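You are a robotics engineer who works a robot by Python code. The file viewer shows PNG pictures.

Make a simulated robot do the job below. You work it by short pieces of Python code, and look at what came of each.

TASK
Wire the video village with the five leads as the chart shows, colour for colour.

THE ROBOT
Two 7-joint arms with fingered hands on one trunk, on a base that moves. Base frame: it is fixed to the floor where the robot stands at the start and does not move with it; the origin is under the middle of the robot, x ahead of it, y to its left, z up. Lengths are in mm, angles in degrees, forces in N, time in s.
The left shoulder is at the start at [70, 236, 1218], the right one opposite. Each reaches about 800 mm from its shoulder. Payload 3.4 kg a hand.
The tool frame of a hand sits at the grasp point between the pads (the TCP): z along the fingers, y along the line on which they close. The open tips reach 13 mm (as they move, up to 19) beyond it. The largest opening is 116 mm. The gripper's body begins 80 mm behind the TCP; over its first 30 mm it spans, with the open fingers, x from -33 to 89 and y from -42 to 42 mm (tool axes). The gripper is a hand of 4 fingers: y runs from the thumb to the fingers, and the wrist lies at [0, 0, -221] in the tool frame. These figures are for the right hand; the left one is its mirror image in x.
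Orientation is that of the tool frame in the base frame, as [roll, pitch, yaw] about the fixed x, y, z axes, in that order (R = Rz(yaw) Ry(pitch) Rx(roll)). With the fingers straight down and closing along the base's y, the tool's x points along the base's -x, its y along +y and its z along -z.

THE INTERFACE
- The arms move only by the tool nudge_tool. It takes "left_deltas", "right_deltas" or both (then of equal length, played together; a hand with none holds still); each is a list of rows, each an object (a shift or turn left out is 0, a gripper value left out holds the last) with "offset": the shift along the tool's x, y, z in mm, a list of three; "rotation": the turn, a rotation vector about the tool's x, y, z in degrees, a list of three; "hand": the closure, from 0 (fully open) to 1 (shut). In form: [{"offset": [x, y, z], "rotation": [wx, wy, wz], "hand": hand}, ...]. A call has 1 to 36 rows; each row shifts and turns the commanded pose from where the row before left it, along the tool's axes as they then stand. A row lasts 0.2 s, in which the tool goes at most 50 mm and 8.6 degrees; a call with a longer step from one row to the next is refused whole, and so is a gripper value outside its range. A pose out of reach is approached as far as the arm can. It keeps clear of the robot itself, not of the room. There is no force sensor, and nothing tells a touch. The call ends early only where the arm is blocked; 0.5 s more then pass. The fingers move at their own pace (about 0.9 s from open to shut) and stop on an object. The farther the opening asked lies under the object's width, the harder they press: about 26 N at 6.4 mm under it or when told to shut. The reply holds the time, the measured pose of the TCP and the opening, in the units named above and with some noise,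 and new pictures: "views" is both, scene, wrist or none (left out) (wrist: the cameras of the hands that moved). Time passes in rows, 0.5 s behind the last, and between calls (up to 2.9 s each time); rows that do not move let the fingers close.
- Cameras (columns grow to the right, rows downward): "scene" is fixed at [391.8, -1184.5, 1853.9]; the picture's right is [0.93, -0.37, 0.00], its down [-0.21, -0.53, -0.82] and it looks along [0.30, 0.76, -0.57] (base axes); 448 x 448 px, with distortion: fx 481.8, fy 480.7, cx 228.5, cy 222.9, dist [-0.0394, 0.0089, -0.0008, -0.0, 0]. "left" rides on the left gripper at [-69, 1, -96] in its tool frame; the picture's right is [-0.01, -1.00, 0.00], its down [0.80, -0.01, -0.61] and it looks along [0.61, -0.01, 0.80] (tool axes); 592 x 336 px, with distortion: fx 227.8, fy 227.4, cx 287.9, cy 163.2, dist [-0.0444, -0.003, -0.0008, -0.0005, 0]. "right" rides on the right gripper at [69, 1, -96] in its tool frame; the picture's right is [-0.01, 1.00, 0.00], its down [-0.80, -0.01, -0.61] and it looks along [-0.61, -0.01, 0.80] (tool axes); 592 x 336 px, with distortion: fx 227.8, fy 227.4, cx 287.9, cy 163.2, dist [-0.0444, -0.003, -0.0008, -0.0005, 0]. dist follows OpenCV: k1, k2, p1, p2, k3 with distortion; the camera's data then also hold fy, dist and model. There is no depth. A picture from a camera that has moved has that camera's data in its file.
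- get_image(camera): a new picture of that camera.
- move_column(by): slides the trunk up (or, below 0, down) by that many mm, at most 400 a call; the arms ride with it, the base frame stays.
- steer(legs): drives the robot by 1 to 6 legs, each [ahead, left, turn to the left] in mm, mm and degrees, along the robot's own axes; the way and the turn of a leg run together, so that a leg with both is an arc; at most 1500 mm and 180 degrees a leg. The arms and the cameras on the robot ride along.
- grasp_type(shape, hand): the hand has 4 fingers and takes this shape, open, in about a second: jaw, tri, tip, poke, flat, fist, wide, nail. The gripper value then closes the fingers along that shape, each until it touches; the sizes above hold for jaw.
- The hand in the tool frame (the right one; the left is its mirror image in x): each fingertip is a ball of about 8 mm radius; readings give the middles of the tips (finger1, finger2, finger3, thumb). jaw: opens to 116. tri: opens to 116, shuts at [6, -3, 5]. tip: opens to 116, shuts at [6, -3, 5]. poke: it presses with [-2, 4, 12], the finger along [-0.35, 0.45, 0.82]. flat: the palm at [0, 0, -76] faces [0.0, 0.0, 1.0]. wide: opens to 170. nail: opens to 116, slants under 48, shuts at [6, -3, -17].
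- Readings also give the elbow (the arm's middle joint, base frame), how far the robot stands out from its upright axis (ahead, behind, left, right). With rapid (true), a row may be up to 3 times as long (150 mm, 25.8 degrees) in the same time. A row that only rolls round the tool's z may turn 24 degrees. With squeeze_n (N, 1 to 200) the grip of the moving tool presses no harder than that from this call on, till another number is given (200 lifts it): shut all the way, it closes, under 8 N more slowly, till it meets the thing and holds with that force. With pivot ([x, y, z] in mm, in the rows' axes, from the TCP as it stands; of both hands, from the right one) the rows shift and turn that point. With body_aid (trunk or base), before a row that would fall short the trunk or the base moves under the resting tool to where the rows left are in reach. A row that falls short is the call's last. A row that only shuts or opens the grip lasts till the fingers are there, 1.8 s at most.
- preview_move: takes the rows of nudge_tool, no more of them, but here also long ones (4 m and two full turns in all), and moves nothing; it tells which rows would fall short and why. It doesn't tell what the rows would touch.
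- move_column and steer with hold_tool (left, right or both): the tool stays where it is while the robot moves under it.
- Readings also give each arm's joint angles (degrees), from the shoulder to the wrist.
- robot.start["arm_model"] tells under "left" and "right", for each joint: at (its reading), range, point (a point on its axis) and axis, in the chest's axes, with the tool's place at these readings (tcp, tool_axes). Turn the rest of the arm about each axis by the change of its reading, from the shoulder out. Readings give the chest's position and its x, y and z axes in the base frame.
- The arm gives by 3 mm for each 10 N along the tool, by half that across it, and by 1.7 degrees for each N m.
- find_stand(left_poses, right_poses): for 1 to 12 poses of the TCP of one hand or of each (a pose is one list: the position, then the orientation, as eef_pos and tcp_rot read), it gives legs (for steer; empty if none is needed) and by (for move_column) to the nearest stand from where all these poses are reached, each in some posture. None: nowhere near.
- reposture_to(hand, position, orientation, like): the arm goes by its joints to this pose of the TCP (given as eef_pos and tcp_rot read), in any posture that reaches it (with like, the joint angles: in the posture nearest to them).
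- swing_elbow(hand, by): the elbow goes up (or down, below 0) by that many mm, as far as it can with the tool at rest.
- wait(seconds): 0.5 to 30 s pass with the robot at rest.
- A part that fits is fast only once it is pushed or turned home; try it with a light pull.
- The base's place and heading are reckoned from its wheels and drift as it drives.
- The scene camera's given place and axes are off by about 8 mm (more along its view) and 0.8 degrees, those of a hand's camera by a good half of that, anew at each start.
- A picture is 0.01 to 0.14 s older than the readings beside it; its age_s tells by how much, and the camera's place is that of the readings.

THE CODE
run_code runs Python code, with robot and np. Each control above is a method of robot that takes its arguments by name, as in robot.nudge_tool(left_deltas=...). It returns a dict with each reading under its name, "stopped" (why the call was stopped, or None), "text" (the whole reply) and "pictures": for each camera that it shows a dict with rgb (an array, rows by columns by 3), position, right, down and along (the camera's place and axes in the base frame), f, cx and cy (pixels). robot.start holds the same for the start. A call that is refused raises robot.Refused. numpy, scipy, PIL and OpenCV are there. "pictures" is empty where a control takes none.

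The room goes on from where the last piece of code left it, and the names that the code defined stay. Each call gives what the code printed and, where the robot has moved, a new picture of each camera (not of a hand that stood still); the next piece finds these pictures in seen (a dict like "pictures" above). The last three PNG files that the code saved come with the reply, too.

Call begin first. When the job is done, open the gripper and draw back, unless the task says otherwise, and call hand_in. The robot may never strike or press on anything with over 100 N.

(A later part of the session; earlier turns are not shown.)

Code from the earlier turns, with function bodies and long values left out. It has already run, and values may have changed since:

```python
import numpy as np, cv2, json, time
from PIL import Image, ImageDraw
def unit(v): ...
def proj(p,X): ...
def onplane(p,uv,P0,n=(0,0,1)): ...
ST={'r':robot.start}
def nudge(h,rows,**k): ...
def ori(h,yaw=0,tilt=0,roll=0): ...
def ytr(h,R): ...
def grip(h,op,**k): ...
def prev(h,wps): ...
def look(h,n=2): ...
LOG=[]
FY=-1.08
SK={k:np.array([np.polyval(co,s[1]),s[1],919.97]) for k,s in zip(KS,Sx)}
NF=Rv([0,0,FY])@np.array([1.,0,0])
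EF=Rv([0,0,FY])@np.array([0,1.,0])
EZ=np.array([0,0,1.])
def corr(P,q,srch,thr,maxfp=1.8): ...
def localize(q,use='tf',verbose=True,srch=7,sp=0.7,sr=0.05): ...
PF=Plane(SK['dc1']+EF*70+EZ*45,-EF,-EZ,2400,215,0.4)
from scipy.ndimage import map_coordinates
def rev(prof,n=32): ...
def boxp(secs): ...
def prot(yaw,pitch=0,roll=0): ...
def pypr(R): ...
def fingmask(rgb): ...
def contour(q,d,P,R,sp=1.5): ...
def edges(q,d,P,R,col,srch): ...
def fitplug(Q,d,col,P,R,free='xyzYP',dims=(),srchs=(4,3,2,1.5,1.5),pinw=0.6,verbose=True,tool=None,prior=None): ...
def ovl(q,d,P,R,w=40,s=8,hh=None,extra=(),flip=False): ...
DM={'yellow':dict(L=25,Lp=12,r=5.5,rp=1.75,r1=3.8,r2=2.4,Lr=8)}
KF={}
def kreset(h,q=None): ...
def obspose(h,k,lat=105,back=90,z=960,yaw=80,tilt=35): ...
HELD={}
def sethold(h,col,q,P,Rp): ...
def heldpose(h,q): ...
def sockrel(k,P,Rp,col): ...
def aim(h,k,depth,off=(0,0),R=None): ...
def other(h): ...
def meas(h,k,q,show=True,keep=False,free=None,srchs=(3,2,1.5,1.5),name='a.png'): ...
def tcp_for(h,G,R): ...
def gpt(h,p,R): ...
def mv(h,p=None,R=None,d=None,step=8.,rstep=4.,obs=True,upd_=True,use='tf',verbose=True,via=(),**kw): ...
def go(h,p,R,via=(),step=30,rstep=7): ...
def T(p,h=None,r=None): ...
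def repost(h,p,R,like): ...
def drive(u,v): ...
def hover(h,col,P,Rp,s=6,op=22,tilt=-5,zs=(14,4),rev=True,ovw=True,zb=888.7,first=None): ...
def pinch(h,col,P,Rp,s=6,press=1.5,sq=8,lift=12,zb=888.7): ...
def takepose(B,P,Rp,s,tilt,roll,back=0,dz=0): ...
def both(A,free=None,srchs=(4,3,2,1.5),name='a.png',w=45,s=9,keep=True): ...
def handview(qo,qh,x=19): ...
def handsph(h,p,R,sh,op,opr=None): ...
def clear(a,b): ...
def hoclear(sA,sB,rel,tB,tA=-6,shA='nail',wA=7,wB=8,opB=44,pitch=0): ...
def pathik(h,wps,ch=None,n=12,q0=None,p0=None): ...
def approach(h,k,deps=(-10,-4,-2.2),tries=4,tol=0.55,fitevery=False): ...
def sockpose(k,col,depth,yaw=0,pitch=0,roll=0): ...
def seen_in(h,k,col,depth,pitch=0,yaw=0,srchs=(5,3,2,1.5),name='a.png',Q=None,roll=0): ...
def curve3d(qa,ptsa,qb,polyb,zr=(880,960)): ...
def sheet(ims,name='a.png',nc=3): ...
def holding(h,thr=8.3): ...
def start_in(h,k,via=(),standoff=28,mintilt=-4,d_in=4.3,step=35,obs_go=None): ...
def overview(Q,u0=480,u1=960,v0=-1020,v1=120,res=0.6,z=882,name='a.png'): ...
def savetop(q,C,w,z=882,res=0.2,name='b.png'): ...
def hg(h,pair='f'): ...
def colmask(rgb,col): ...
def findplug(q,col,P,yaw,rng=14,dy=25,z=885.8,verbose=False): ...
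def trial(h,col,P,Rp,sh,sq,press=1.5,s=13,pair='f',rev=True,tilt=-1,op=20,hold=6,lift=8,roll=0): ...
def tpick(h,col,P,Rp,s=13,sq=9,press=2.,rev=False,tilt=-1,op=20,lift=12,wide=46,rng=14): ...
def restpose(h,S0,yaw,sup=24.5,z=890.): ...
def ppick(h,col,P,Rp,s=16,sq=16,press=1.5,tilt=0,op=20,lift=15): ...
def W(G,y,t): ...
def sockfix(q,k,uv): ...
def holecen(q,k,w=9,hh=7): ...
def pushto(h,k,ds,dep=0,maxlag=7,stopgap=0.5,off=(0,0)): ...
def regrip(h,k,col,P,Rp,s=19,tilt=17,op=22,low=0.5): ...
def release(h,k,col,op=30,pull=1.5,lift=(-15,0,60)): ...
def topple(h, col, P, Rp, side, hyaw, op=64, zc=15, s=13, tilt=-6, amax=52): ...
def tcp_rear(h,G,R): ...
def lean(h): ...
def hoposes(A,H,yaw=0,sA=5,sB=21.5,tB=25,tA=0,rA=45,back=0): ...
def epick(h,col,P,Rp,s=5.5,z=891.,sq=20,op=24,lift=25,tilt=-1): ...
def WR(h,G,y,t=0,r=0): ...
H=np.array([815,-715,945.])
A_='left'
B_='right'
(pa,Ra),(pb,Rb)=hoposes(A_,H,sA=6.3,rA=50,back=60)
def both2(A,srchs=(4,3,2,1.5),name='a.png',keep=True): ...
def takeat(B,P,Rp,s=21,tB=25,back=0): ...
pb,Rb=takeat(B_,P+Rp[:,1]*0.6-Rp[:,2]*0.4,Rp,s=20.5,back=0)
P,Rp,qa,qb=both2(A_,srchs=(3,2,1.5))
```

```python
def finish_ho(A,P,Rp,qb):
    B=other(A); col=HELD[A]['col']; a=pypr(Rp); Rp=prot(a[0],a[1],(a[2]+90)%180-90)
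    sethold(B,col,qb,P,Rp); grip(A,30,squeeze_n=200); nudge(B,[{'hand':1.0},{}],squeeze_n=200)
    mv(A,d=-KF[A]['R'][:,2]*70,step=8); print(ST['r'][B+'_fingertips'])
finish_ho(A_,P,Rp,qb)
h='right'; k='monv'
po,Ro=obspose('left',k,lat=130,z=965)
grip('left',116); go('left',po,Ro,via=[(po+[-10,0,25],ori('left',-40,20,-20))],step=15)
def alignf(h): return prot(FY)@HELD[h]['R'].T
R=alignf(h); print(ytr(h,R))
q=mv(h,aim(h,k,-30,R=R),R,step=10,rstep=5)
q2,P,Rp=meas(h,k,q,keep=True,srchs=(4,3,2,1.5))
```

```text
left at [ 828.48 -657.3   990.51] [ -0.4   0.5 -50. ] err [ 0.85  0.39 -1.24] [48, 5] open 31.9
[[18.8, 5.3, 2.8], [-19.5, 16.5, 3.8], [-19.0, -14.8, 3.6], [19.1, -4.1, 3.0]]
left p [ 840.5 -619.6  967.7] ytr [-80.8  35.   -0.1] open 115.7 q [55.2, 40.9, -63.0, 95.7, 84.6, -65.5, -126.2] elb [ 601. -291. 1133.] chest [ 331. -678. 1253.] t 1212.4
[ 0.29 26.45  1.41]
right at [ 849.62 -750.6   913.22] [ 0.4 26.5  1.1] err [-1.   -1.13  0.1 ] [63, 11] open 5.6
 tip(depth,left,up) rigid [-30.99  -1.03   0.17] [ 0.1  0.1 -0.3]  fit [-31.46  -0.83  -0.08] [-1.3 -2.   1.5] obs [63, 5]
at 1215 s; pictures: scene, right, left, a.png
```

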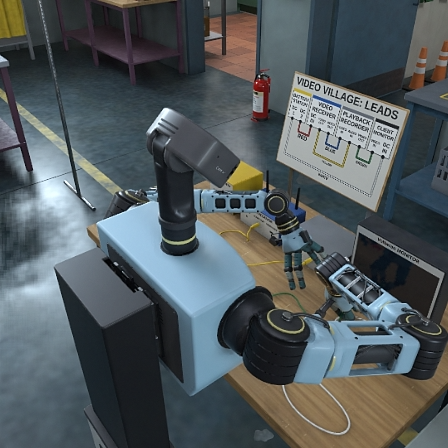

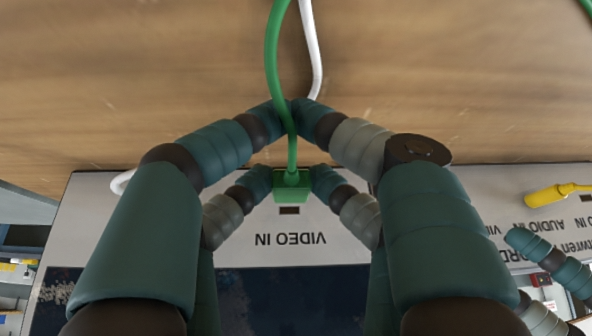

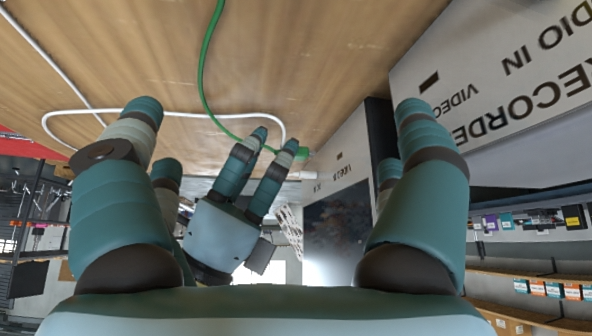

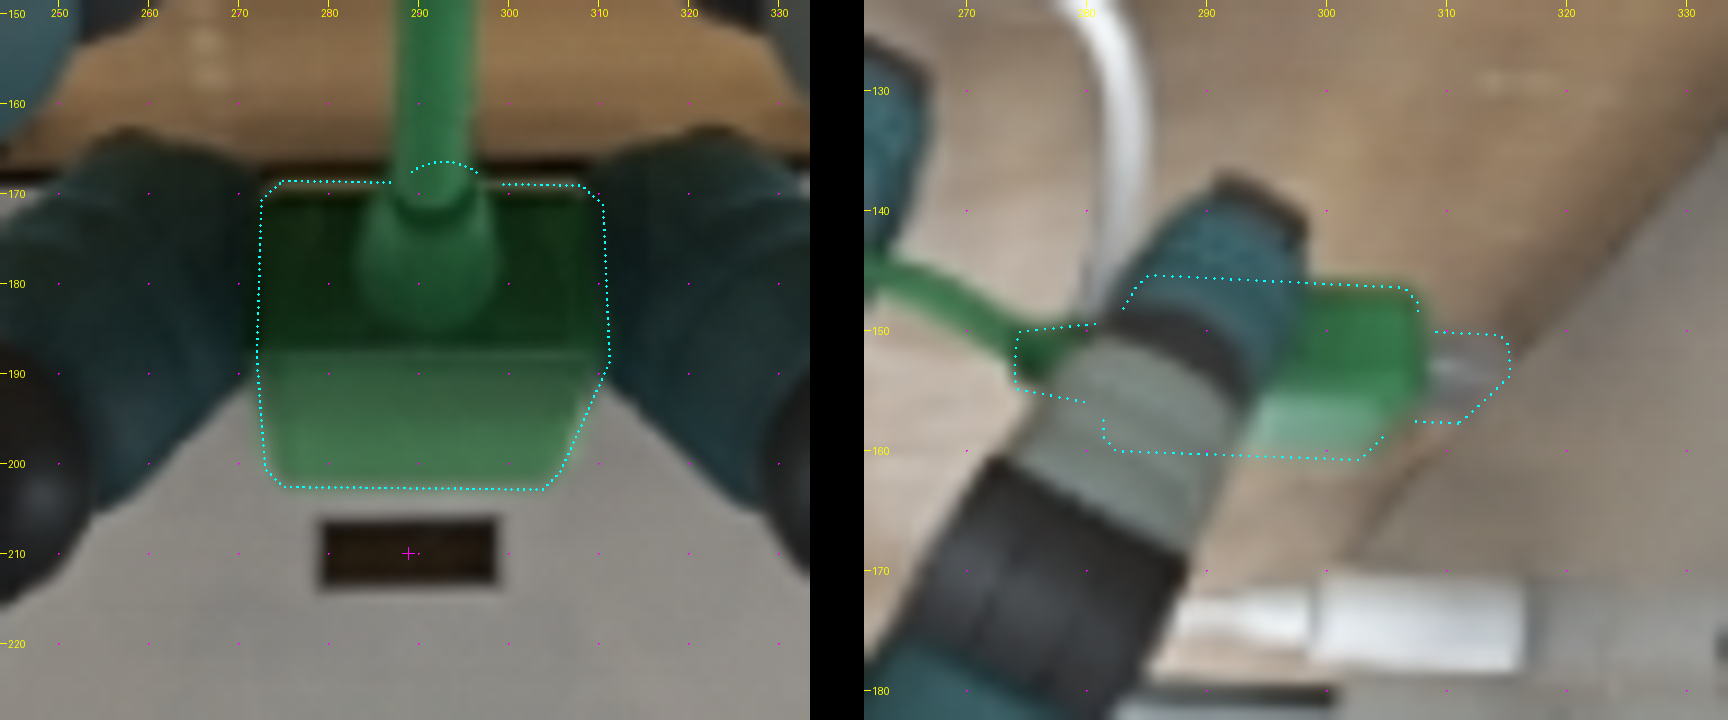

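```python
open('lib32.py','w').write('''
edges_round=globals().get('edges_round',edges)
def plugness(rgb,col):
    r,g,b=[rgb[...,i] for i in range(3)]
    return (g-np.maximum(r,b))/(g+15) if col=='green' else (b-np.maximum(r,g))/(b+15)
def edges(q,d,P,R,col,srch):
    if col not in ('green','blue'): return edges_round(q,d,P,R,col,srch)
    c=contour(q,d,P,R,sp=1.0); s=np.arange(-srch-3,srch+3.01,.25)
    X=c[:,4,None]+c[:,6,None]*s; Y=c[:,5,None]+c[:,7,None]*s
    rgb=np.stack([map_coordinates(q['rgb'][...,i].astype(np.float32),[Y,X],order=3,mode='nearest') for i in range(3)],-1)
    pn=plugness(rgb,col); n=len(s); i0=np.arange(10,n-10); sg=s[i0]
    G=rgb[:,i0+2]-rgb[:,i0-2]; gm=np.linalg.norm(G,axis=2)/1.7
    pin=pn[:,i0-8]; pout=pn[:,i0+8]; good=(pin>0.13)&(pout<0.5*pin)&(pout<0.13)
    if 'fm' not in q: q['fm']=fingmask(q['rgb'])
    fm=map_coordinates(q['fm'],[Y,X],order=0)
    sh=(c[:,0,None]==0); goodp=(fm[:,i0-6]==0)&(fm[:,i0+6]==0)&(pin<0.1)&(pout<0.1)
    good=np.where(sh,goodp,good)
    w=np.exp(-0.5*(sg/(srch*.9))**2); a=np.arange(len(c)); i=np.clip((gm*w*good).argmax(1),1,len(sg)-2); ok=good[a,i]
    for _ in range(3): i=np.clip(i+(gm[a,i+1]>gm[a,i])-1*(gm[a,i-1]>gm[a,i]),1,len(sg)-2)
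    y0,y1,y2=gm[a,i-1],gm[a,i],gm[a,i+1]; off=sg[i]+.25*np.clip((y0-y2)/(2*(y0-2*y1+y2)-1e-6),-1,1)
    ok&=(y1>6)&(np.abs(off)<srch)&(c[:,4]>2)&(c[:,4]<589)&(c[:,5]>2)&(c[:,5]<333)
    c=c[ok]; c[:,4:6]+=c[:,6:8]*off[ok,None]; return c
def parts(d):
    L,Lp=d['L'],d['Lp']
    if 'r' in d:
        r,rp=d['r'],d['rp']; c=d.get('c',1.)
        return [rev([(0,rp),(Lp-1,rp),(Lp,rp-.7)]),rev([(0,r-c),(-c*.3,r-c*.3),(-c,r),(-L+c,r),(-L+c*.3,r-c*.3),(-L,r-c)]),rev([(-L,d.get('r1',3.8)),(-L-d.get('Lr',8),d.get('r2',2.4))])]
    w,t,wp,tp=d['w'],d['t'],d['wp'],d['tp']; c=d.get('c',1.2)
    V=[]
    for x,sx in ((-c,1),(-L+c,-1)):
        for sy in (1,-1):
            for sz in (1,-1):
                for n in ((1,0,0),(0,1,0),(0,0,1),(1,1,0),(1,0,1),(0,1,1),(1,1,1)):
                    V.append(np.array([x,sy*(w-c),sz*(t-c)])+unit(n)*c*[sx,sy,sz])
    return [boxp([(0,wp,tp,.05),(Lp-1,wp,tp,.05),(Lp,wp-.7,tp-.7,.05)]),np.array(V),rev([(-L,d.get('r1',3.8)),(-L-d.get('Lr',8),d.get('r2',2.4))])]
''')
exec(open('lib32.py').read())
QG=[x for x in LOG if x.get('h')=='right' and any(np.linalg.norm(x['tp']-np.array(p))<1 for p in ([541.56,-518.37,931.5],[556.86,-558.94,931.45],[563.71,-480.19,935.78]))]; print(len(QG))
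d0=dict(DM['green'],c=1.5)
a=fitplug(QG,d0,'green',[556.15,-497.9,890.5],prot(178.8,0,90),free='xyzYPR',dims=('L','w','t','c','r1','r2','Lr'),pinw=0.0)
b=fitplug(QG,d0,'green',[549,-537.6,890.5],prot(177.4,0,90),free='xyzYPR',dims=('L','w','t','c','r1','r2','Lr'),pinw=0.0)
P1,R1,dd=fitplug([q,q2],d0,'green',P,Rp,free='xyzYPR',dims=('w','t'),pinw=0.2); print(sockrel(k,P1,R1,'green'))
sheet([ovl(q,dd,P1,R1,45,9,40,extra=[SK[k]]),ovl(q2,dd,P1,R1,36,12,30,extra=[SK[k]])])
```

```text
3
plug [ 555.78 -498.05  890.5 ] [178.9   0.5  88. ] tip [ 546.28 -497.87  890.59] n [88, 114, 161] res 0.18 sd [0.11 0.04 0.05 0.12 0.17 0.17 0.17 0.09 0.05 0.18 0.16 0.14 0.2 ] {'L': np.float64(27.7), 'w': np.float64(10.3), 't': np.float64(5.95), 'c': np.float64(2.68), 'r1': np.float64(4.03), 'r2': np.float64(2.68), 'Lr': np.float64(9.88)}
plug [ 548.45 -537.15  889.96] [176.4  -0.8  92.6] tip [ 538.97 -536.55  889.82] n [115, 169, 137] res 0.23 sd [0.08 0.04 0.05 0.12 0.16 0.19 0.12 0.09 0.03 0.13 0.14 0.11 0.16] {'L': np.float64(28.05), 'w': np.float64(10.44), 't': np.float64(5.59), 'c': np.float64(2.6), 'r1': np.float64(4.21), 'r2': np.float64(2.89), 'Lr': np.float64(9.39)}
plug [ 887.98 -750.09  919.94] [ 0.1 -1.5  1.4] tip [ 897.48 -750.07  919.69] n [93, 49] res 0.14 sd [0.14 0.05 0.07 0.19 0.34 0.21 0.03 0.06] {'w': np.float64(9.62), 't': np.float64(6.09)}
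(array([-31.01,  -0.07,  -0.28]), array([ 1.2 , -1.49,  1.4 ]))
at 1215 s; pictures: a.png
```

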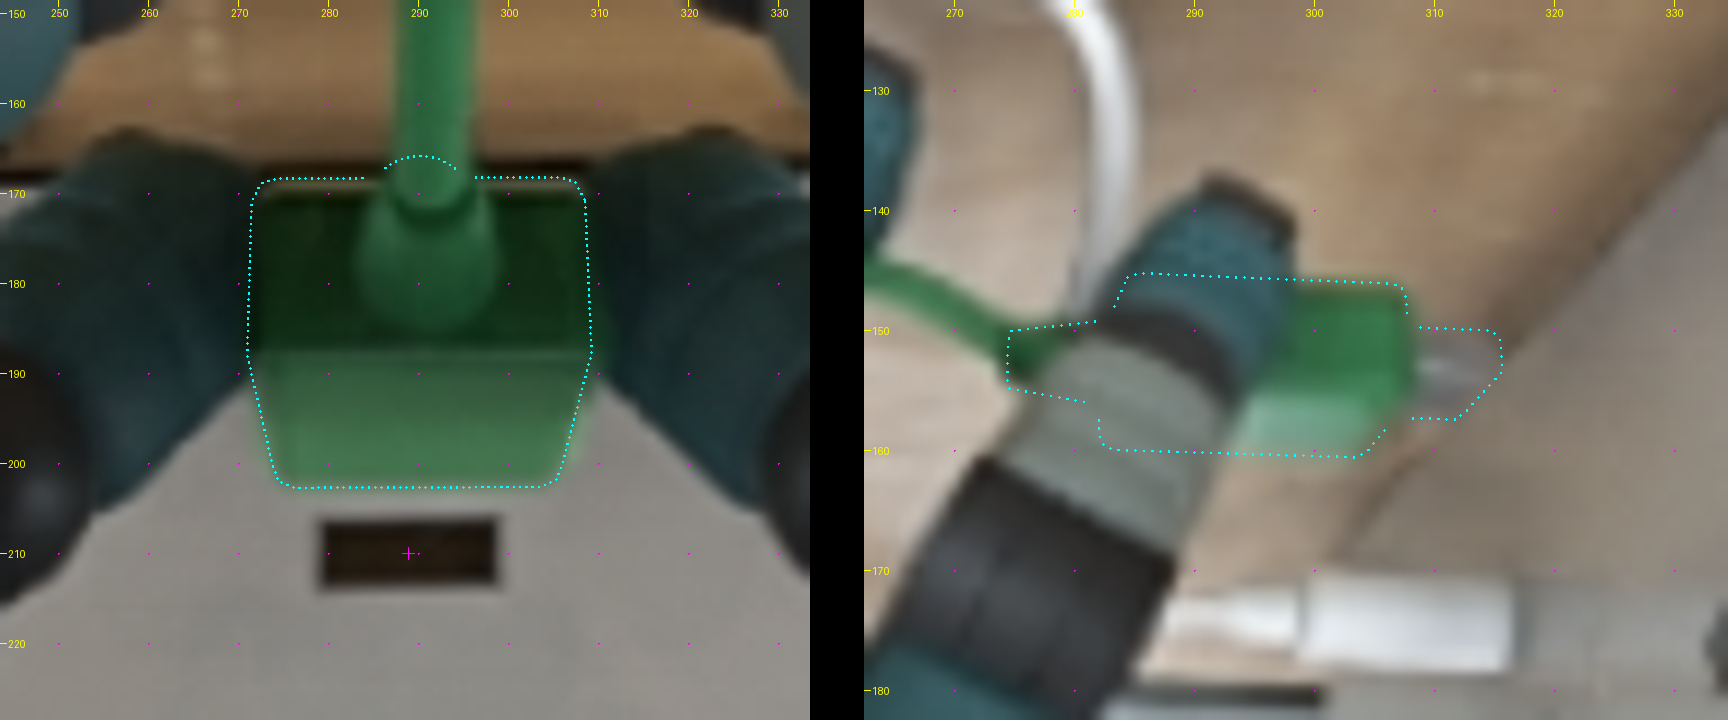

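```python
DM['green']=dict(L=27.8,Lp=9.2,w=10.35,t=5.65,c=2.2,wp=7,tp=2.25,r1=4.1,r2=2.75,Lr=9.6); DM['blue']=dict(DM['green'])
print(holecen(q,k,14,6),proj(q,SK[k])); sockfix(q,k,holecen(q,k,14,5))
sethold(h,'green',q,P1+R1[:,0]*0.4,prot(FY+1.2,-1,0.5))
q=mv(h,aim(h,k,-14))
q2,P,Rp=meas(h,k,q,keep=True,srchs=(3,2,1.5,1.5))
```

```text
[288.87 209.97] [288.89 209.99]
socket shift [-0.   -0.01 -0.02]
right at [ 867.   -750.17  913.18] [ 0.4 26.4  1.1] err [ 0.47  0.68 -0.22] [55, 11] open 5.6
 tip(depth,left,up) rigid [-13.53   0.71  -0.32] [ 1.2 -1.1  0.5]  fit [-11.9   -0.06  -0.43] [-0.4 -0.9  0.7] obs [60, 6]
at 1216 s; pictures: scene, right, a.png
```

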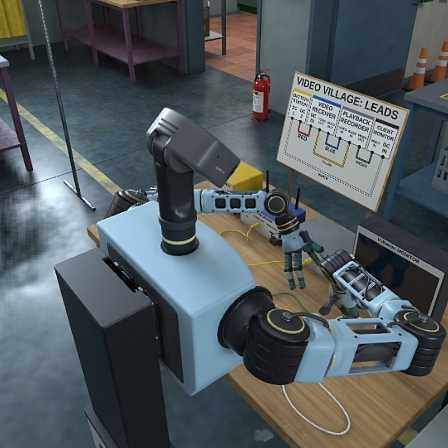

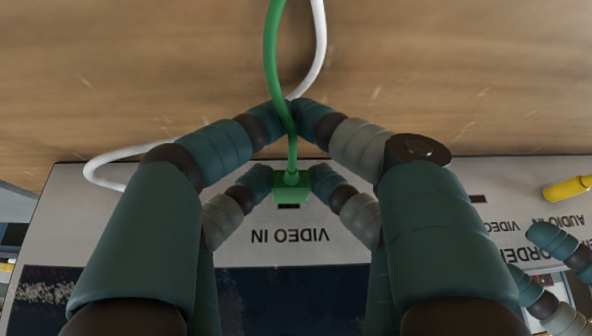

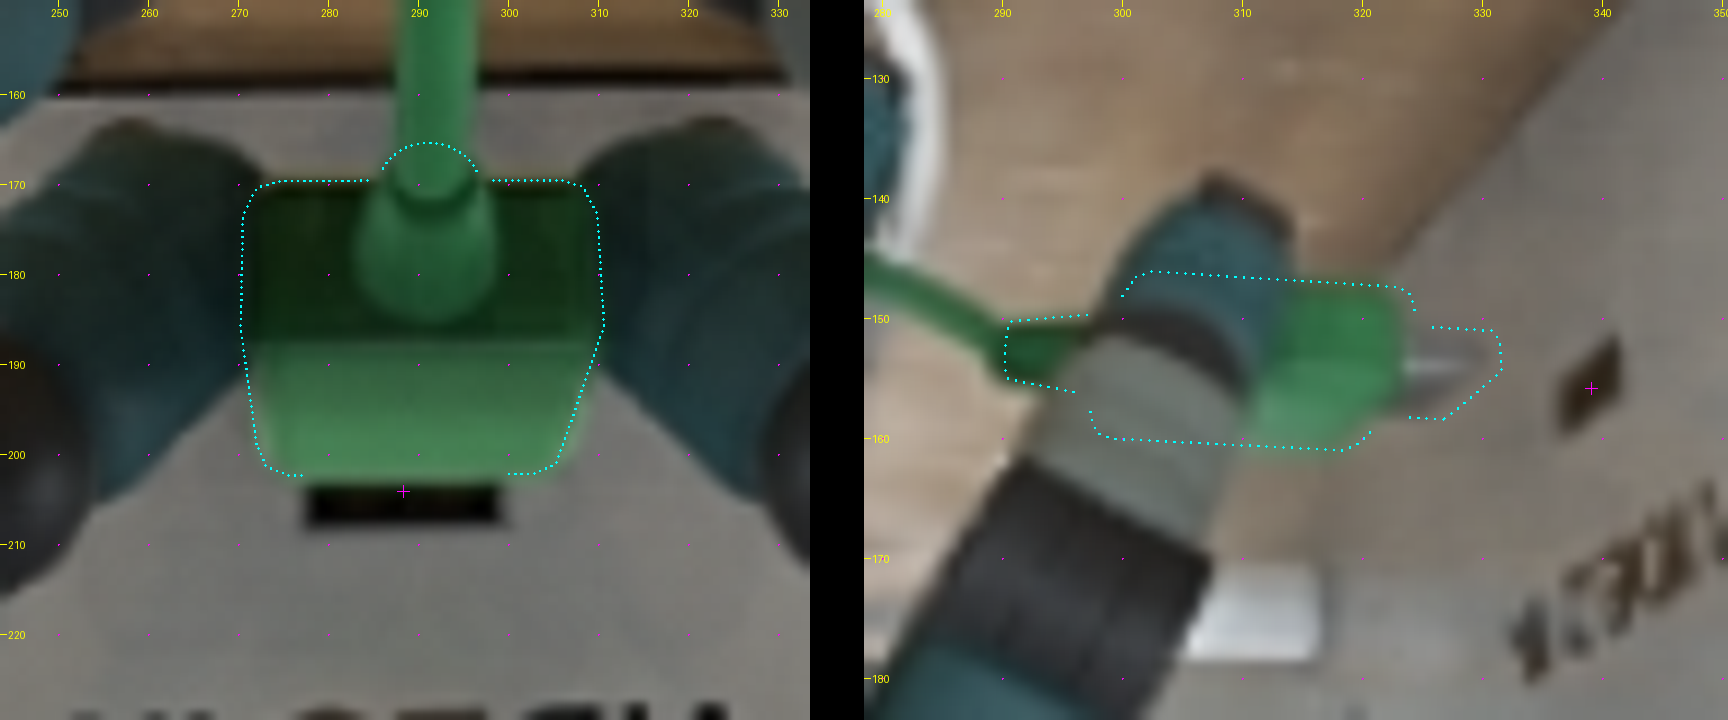

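```python
s_=open('lib32.py').read().replace("good=(pin>0.13)&(pout<0.5*pin)&(pout<0.13)","good=(pin>0.1)&(pn[:,np.minimum(i0+12,n-1)]<0.75*pin)")
s_=s_.replace("good=np.where(sh,goodp,good)","good=np.where(sh,goodp,good&(fm[:,np.minimum(i0+10,n-1)]==0))")
open('lib32.py','w').write(s_); exec(s_)
def ovle(q,d,P,R,col,w=45,s=9,hh=40,srch=2,extra=()):
    im=Image.fromarray(ovl(q,d,P,R,w,s,hh,extra=extra)); c=proj(q,P-R[:,0]*8); x0,y0=int(c[0])-w,int(c[1])-hh; dr=ImageDraw.Draw(im)
    for e in edges(q,d,P,R,col,srch):
        X,Y=(e[4]-x0+.5)*s,(e[5]-y0+.5)*s; dr.ellipse([X-1.5,Y-1.5,X+1.5,Y+1.5],fill=(255,0,0))
    return np.array(im)
P0=P+np.array([-1.2,1.0,0.3]); R0=prot(FY+1.2,-1,0.5)
for dims in ((),('w','t','c')):
    P1,R1,dd=fitplug([q,q2],DM['green'],'green',P0,R0,free='xyzYPR',dims=dims,srchs=(2.5,2,1.5,1.5),pinw=0.1); print(sockrel(k,P1,R1,'green'))
sheet([ovle(q,dd,P1,R1,'green',extra=[SK[k]]),ovle(q2,dd,P1,R1,'green',36,12,30,extra=[SK[k]])])
```

```text
plug [ 906.2  -748.89  920.73] [0.3 0.3 1.4] tip [ 915.39 -748.84  920.78] n [80, 56] res 0.17 sd [0.17 0.07 0.05 0.25 0.13 0.24] {}
(array([-13.11,   1.5 ,   0.83]), array([1.39, 0.34, 1.44]))
plug [ 906.63 -749.71  919.96] [-0.9 -1.6  1. ] tip [ 915.83 -749.85  919.71] n [86, 56] res 0.22 sd [0.16 0.06 0.08 0.28 0.34 0.28 0.06 0.08 0.17] {'w': np.float64(9.92), 't': np.float64(6.45), 'c': np.float64(3.29)}
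(array([-12.66,   0.5 ,  -0.24]), array([ 0.17, -1.58,  1.05]))
at 1216 s; pictures: a.png
```

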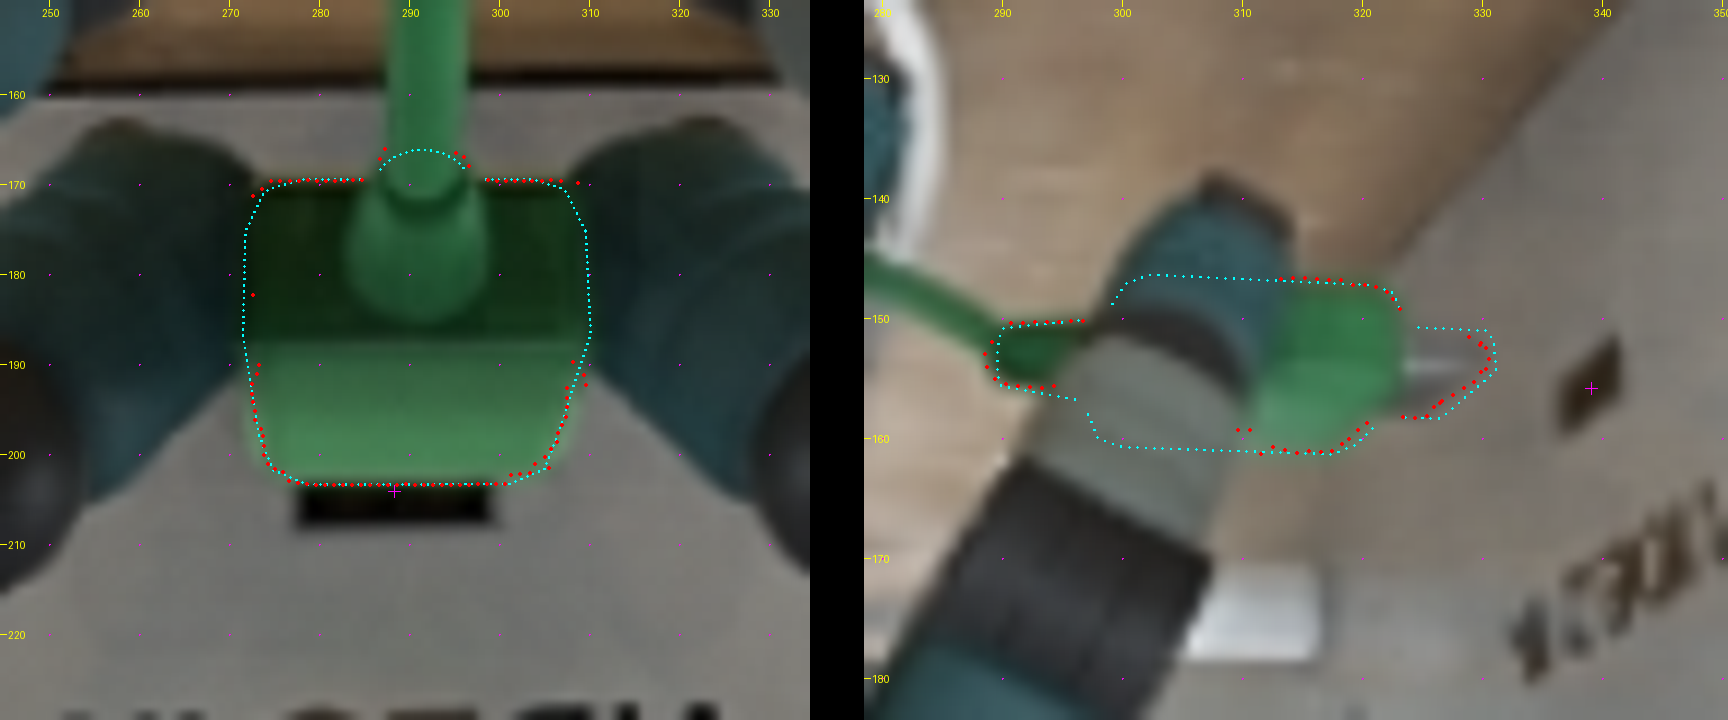

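```python
DM['green'].update(w=10.1,t=5.95,c=2.6); DM['blue']=dict(DM['green'])
Rp=prot(FY+0.8,-0.7,1.2); P=SK[k]+NF*-13+EF*1.0+EZ*0.15-Rp[:,0]*9.2; sethold(h,'green',q,P,Rp)
R=alignf(h); q=mv(h,aim(h,k,-7,R=R),R)
q=approach(h,k,deps=(-2.2,),tries=4,tol=0.5)
q=mv(h,aim(h,k,2.5),step=2.,upd_=False); q2=localize(look('left'),verbose=False); P,Rp=heldpose(h,q); print(sockrel(k,P,Rp,'green'))
sheet([ovl(q,DM['green'],P,Rp,45,9,40,extra=[SK[k]]),ovl(q2,DM['green'],P,Rp,36,12,30,extra=[SK[k]])])
```

```text
right at [ 873.99 -750.02  913.12] [-0.5 27.1 -0. ] err [0.93 0.75 0.66] [51, 8] open 5.6
  tip [-1.92 -0.17 -0.19] open 5.6
right at [ 881.45 -750.68  912.52] [-0.5 27.1 -0.1] err [-1.1   0.18  0.08] [45, 8] open 5.6
(array([1.39, 0.16, 0.09]), array([-0.1 ,  0.03,  0.05]))
at 1219 s; pictures: scene, right, a.png
```

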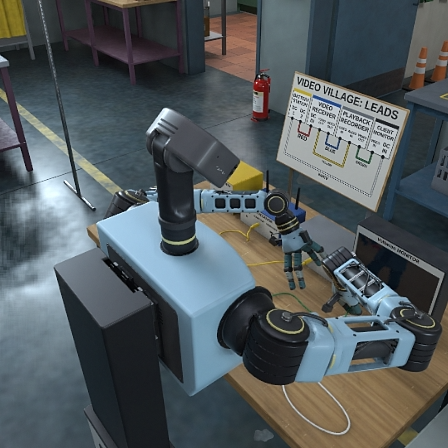

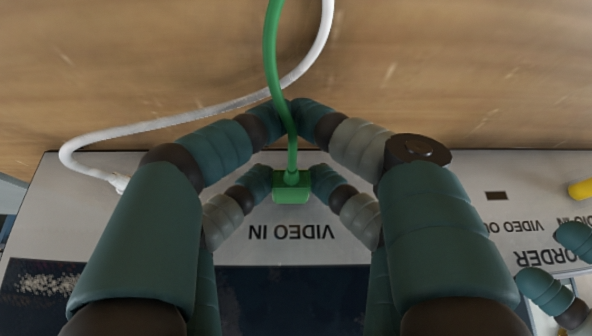

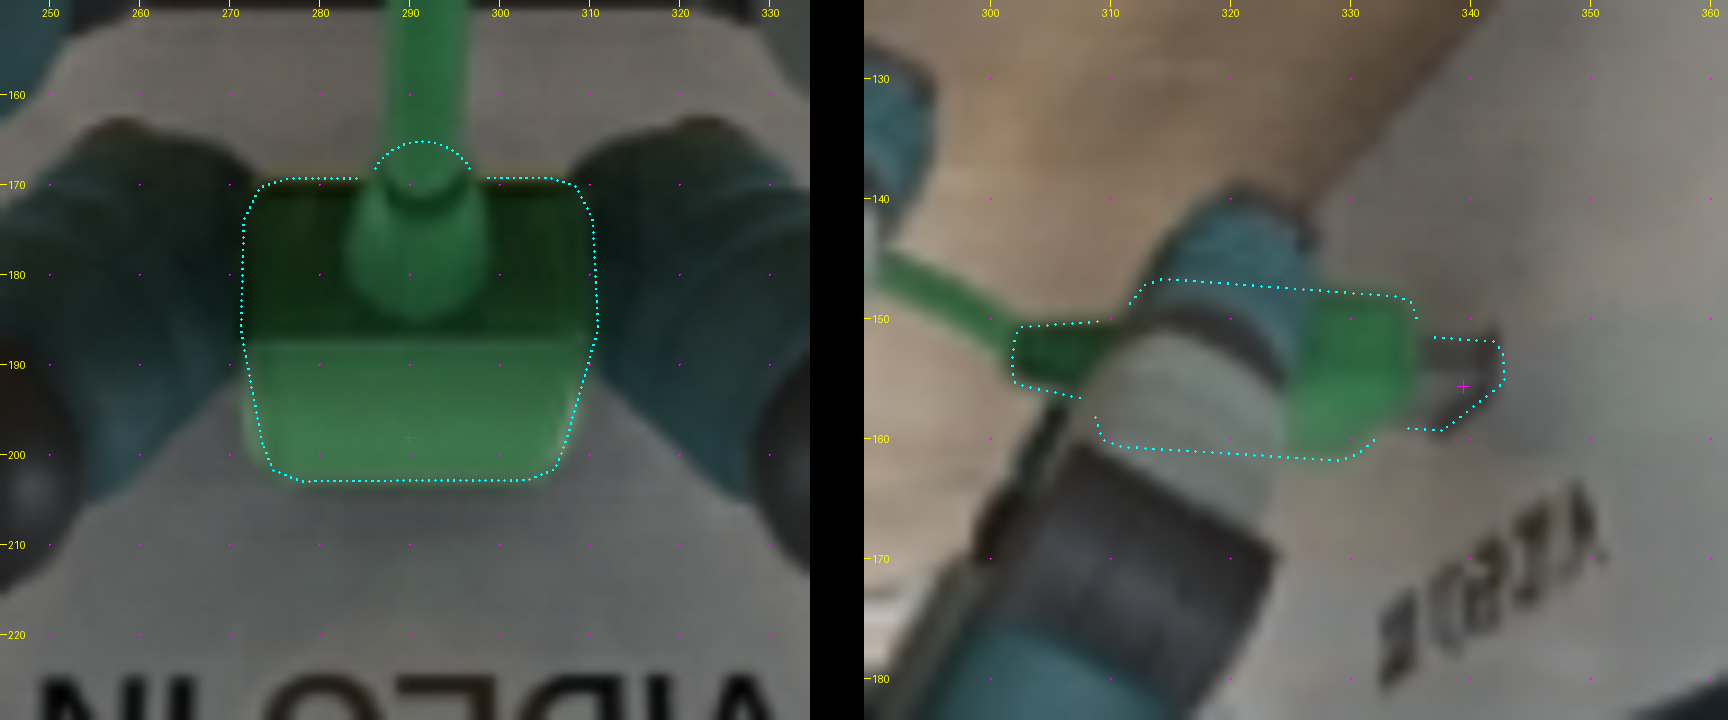

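```python
def pushr(h,k,ds,off=(0,0),maxlag=6.0):
    col=HELD[h]['col']; Lp=DM[col]['Lp']; last=None
    for d in ds:
        q=mv(h,aim(h,k,d,off),step=1.5,upd_=False,verbose=False); P,Rp=heldpose(h,q); a=sockrel(k,P,Rp,col)[0]
        print(' cmd',d,'rigid tip',a.round(2),'lag',round(d-a[0],2),q['loc'][1])
        if d-a[0]>maxlag: break
    q2=localize(look(other(h)),verbose=False)
    sheet([ovl(q,DM[col],P,Rp,45,9,40,extra=[SK[k]]),ovl(q2,DM[col],P,Rp,36,12,30,extra=[SK[k]])]); return q,q2
q,q2=pushr(h,k,[4.5,6.5],maxlag=2.8)
```

```text
cmd 4.5 rigid tip [3.09 0.21 0.35] lag 1.41 [47, 9]
 cmd 6.5 rigid tip [4.06 0.36 0.65] lag 2.44 [44, 9]
at 1220 s; pictures: scene, a.png
```

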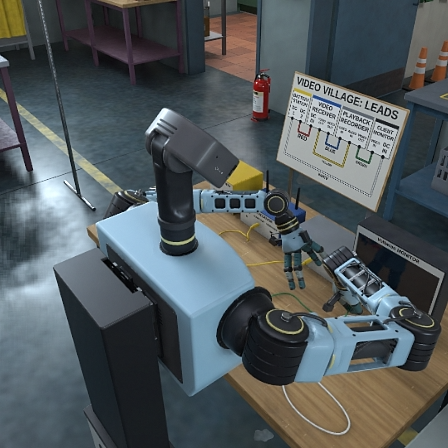

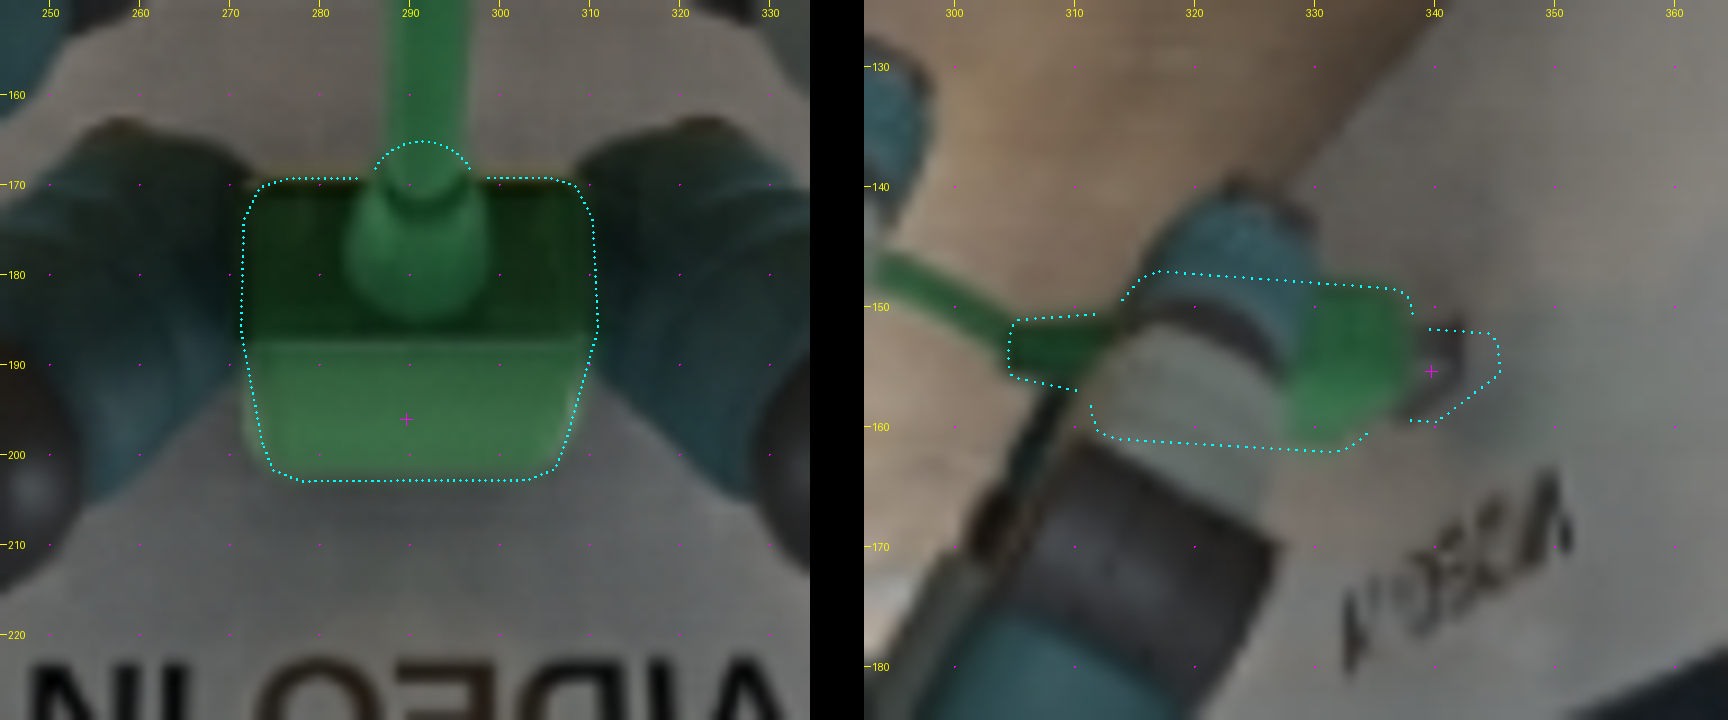

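```python
q,q2=pushr(h,k,[8.5,10.5,12,13.5,15],off=(0,-0.4),maxlag=5.5)
```

```text
cmd 8.5 rigid tip [ 4.98  0.52 -0.19] lag 3.52 [42, 9]
 cmd 10.5 rigid tip [ 5.79  0.45 -1.15] lag 4.71 [42, 9]
 cmd 12 rigid tip [ 6.25  0.66 -0.73] lag 5.75 [38, 9]
at 1223 s; pictures: scene, a.png
```

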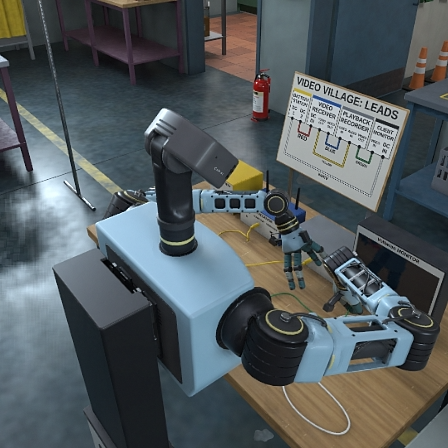

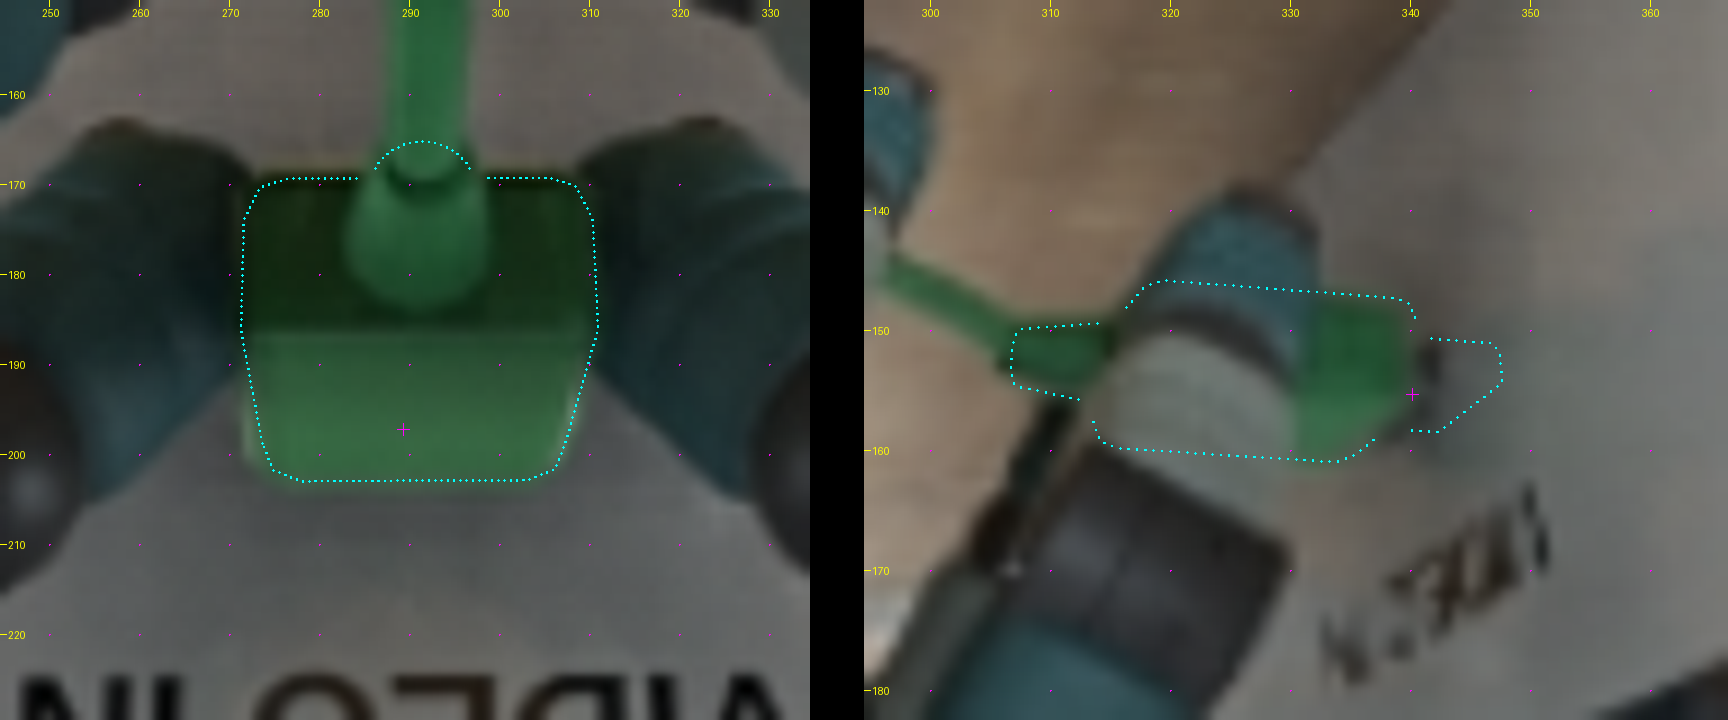

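```python
print(holecen(q2,'recvo',6,6) if False else '')
def facechk(q):
    A,B=corr(PF,q,3,0.7); 
    if len(A)==0: return None
    X=np.array([onplane(q,b,a,NF) for a,b in zip(A,B)]); return np.c_[A[:,1],(proj(q,A)-B)].round(2)
q,q2=pushr(h,k,[11.5,13,14],off=(-0.5,0.6),maxlag=7.0)
print(ST['r'][h+'_fingertips']); print(facechk(q).T)
```

```text
cmd 11.5 rigid tip [ 6.29  0.5  -0.6 ] lag 5.21 [40, 9]
 cmd 13 rigid tip [ 6.51  0.69 -0.23] lag 6.49 [41, 9]
 cmd 14 rigid tip [ 9.93  0.79 -0.  ] lag 4.07 [36, 9]
[[18.8, 5.3, 2.8], [-19.5, 16.5, 3.8], [-19.0, -14.8, 3.6], [19.1, -4.1, 3.0]]
[[-747.66 -756.46 -739.26 -620.08 -771.66 -610.49 -596.89 -728.47 -589.29]
 [  -0.03   -0.01   -0.03   -0.07   -0.06    0.03   -0.04   -0.05   -0.08]
 [  -0.04   -0.02   -0.11   -0.03   -0.02    0.03   -0.     -0.08   -0.05]]
at 1224 s; pictures: scene, right, a.png
```

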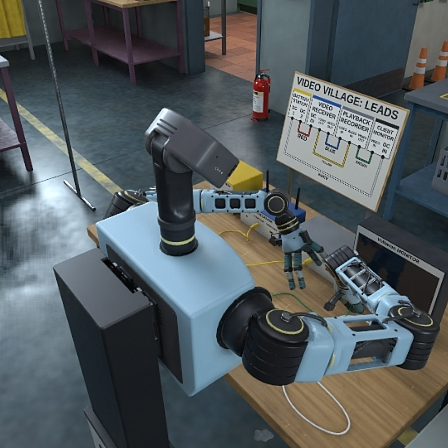

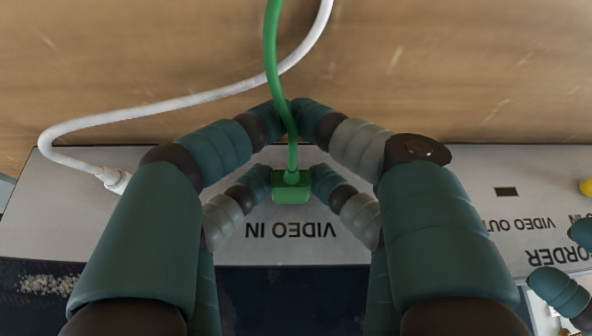

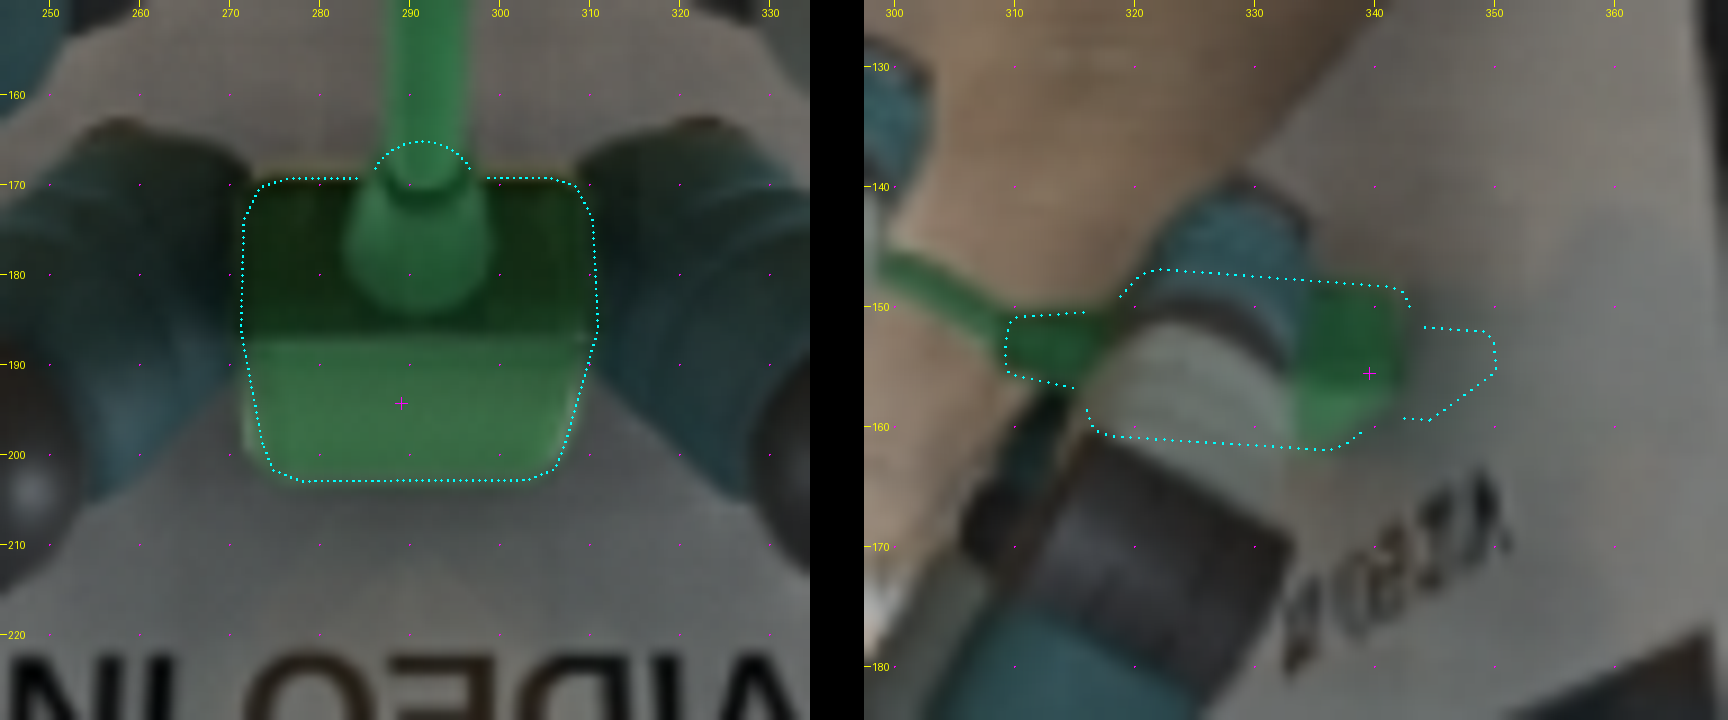

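```python
q,q2=pushr(h,k,[15.5,11,7.5,9.5],off=(-0.3,0.4),maxlag=7.0)
grip(h,40); q=mv(h,d=[-10,0,55],step=10)
P,Rp,Q=seen_in(h,k,'green',9.1,0,srchs=(2.5,2,1.5))
```

```text
cmd 15.5 rigid tip [10.21  0.81  0.13] lag 5.29 [36, 10]
 cmd 11 rigid tip [ 9.86  0.62 -0.18] lag 1.14 [38, 9]
 cmd 7.5 rigid tip [ 9.19  0.46 -0.29] lag -1.69 [35, 9]
 cmd 9.5 rigid tip [ 9.44  0.36 -0.57] lag 0.06 [35, 9]
right at [ 878.6  -750.15  966.19] [-0.5 27.2 -0. ] err [-0.95  1.14 -1.66] [55, 5] open 39.3
 in socket: depth 9.67 gap -0.48 ypr [-0.3  2.6 -1.4] [[50, 5], [66, 7]]
  pads: s 29.16 axis rel. pads (y,z) [ 0.45 47.79]
at 1230 s; pictures: scene, right, a.png
```

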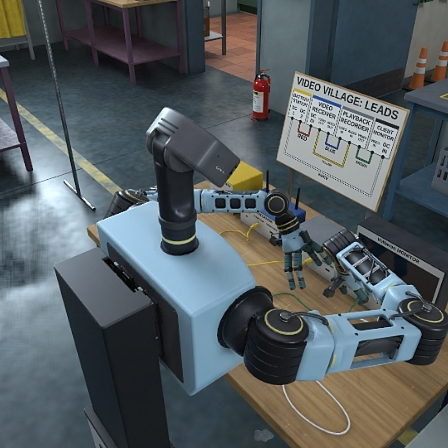

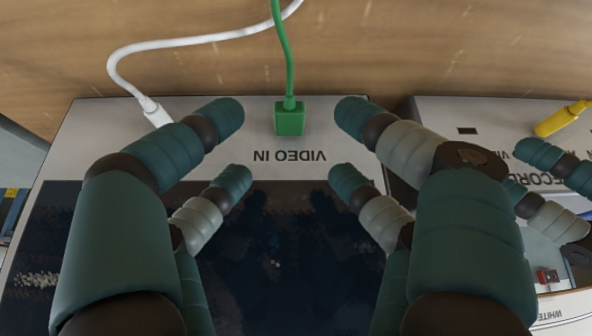

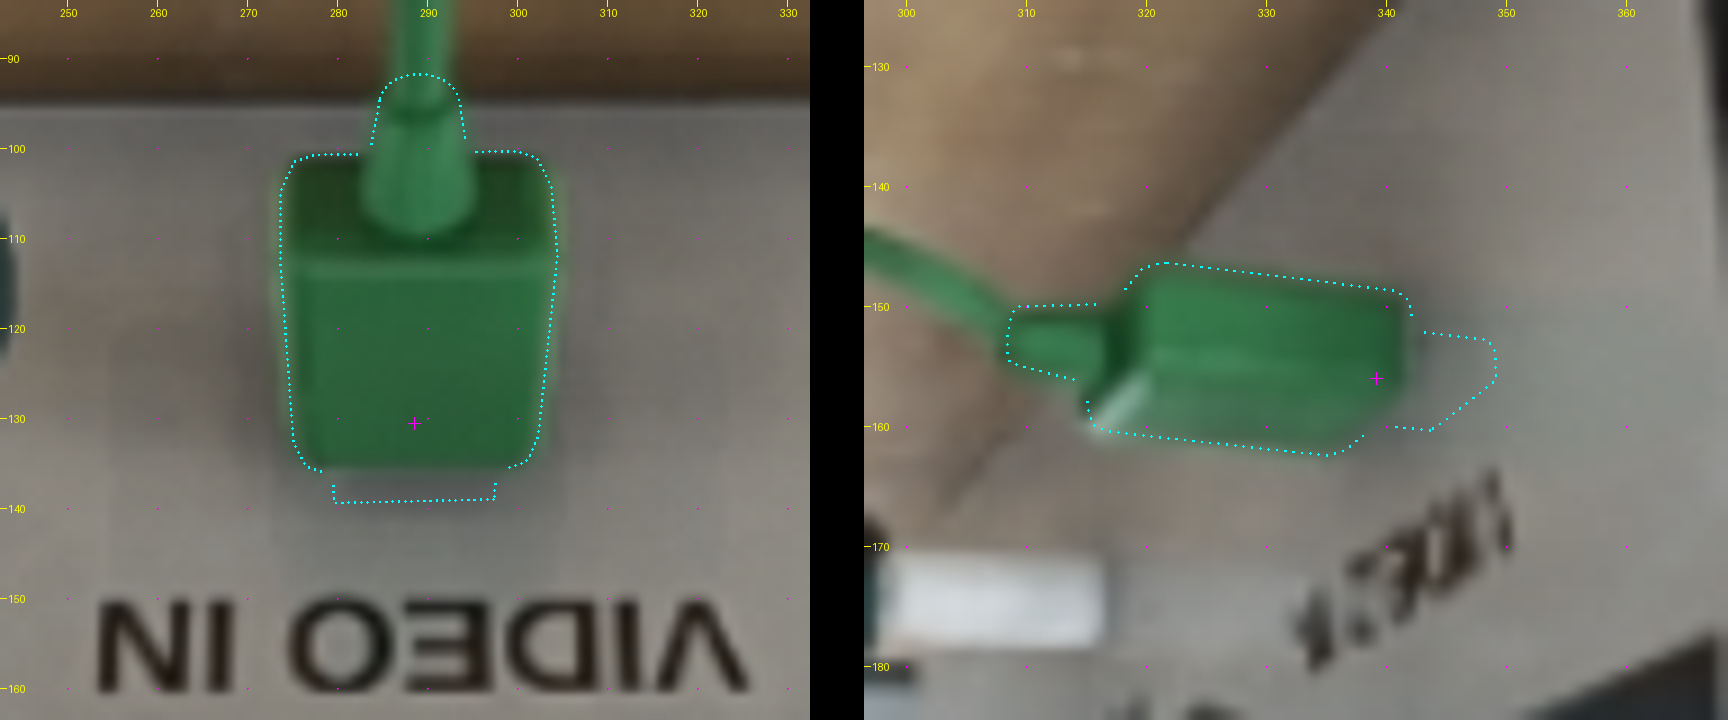

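```python
k='mondc'; Pw,Rw=sockpose(k,'white',9.3)
R=ori(h,FY,19); grip(h,34)
q=mv(h,tcp_for(h,Pw-NF*19+[0,0,45],R),R,step=15)
go('left',*obspose('left',k,lat=125,z=968))
P,Rp,Q=seen_in(h,k,'white',9.3,0,srchs=(3,2,1.5),name='b.png')
Qw0=Q
q=mv(h,tcp_for(h,Pw-NF*19+[0,0,5],R),None,step=8)
P,Rp,Q=regrip(h,k,'white',P,Rp,tilt=19,op=22,low=0.3)
```

```text
right at [ 888.16 -840.82  962.3 ] [-1.3 18.9  0.1] err [ 0.43 -1.24 -0.28] [46, 5] open 34.4
left p [ 839.7 -711.5  969.3] ytr [-80.8  34.9  -0.3] open 115.7 q [58.2, 26.7, -66.7, 90.0, 76.8, -65.1, -116.8] elb [ 629. -349. 1130.] chest [ 334. -679. 1255.] t 1234.4
 in socket: depth 9.39 gap 0.61 ypr [1.8 0.2 0. ] [[46, 2], [40, 5]]
  pads: s 18.51 axis rel. pads (y,z) [ 0.32 42.42]
right at [ 887.84 -839.54  923.67] [-1.3 18.8  0. ] err [0.11 0.04 1.09] [27, 7] open 34.4
right at [ 888.11 -840.7   918.06] [ 0.7 19.6  0. ] err [0.28 0.12 0.63] [24, 7] open 34.4
 in socket: depth 9.71 gap 0.28 ypr [ 1.8  1.  -0. ] [[31, 5], [41, 4]]
  pads: s 18.9 axis rel. pads (y,z) [-0.49  0.56]
[[18.7, 5.3, 3.0], [-18.5, 10.0, 3.4], [-18.7, -11.3, 3.9], [19.4, -4.1, 3.2]]
at 1239 s; pictures: scene, right, left, b.png, a.png
```

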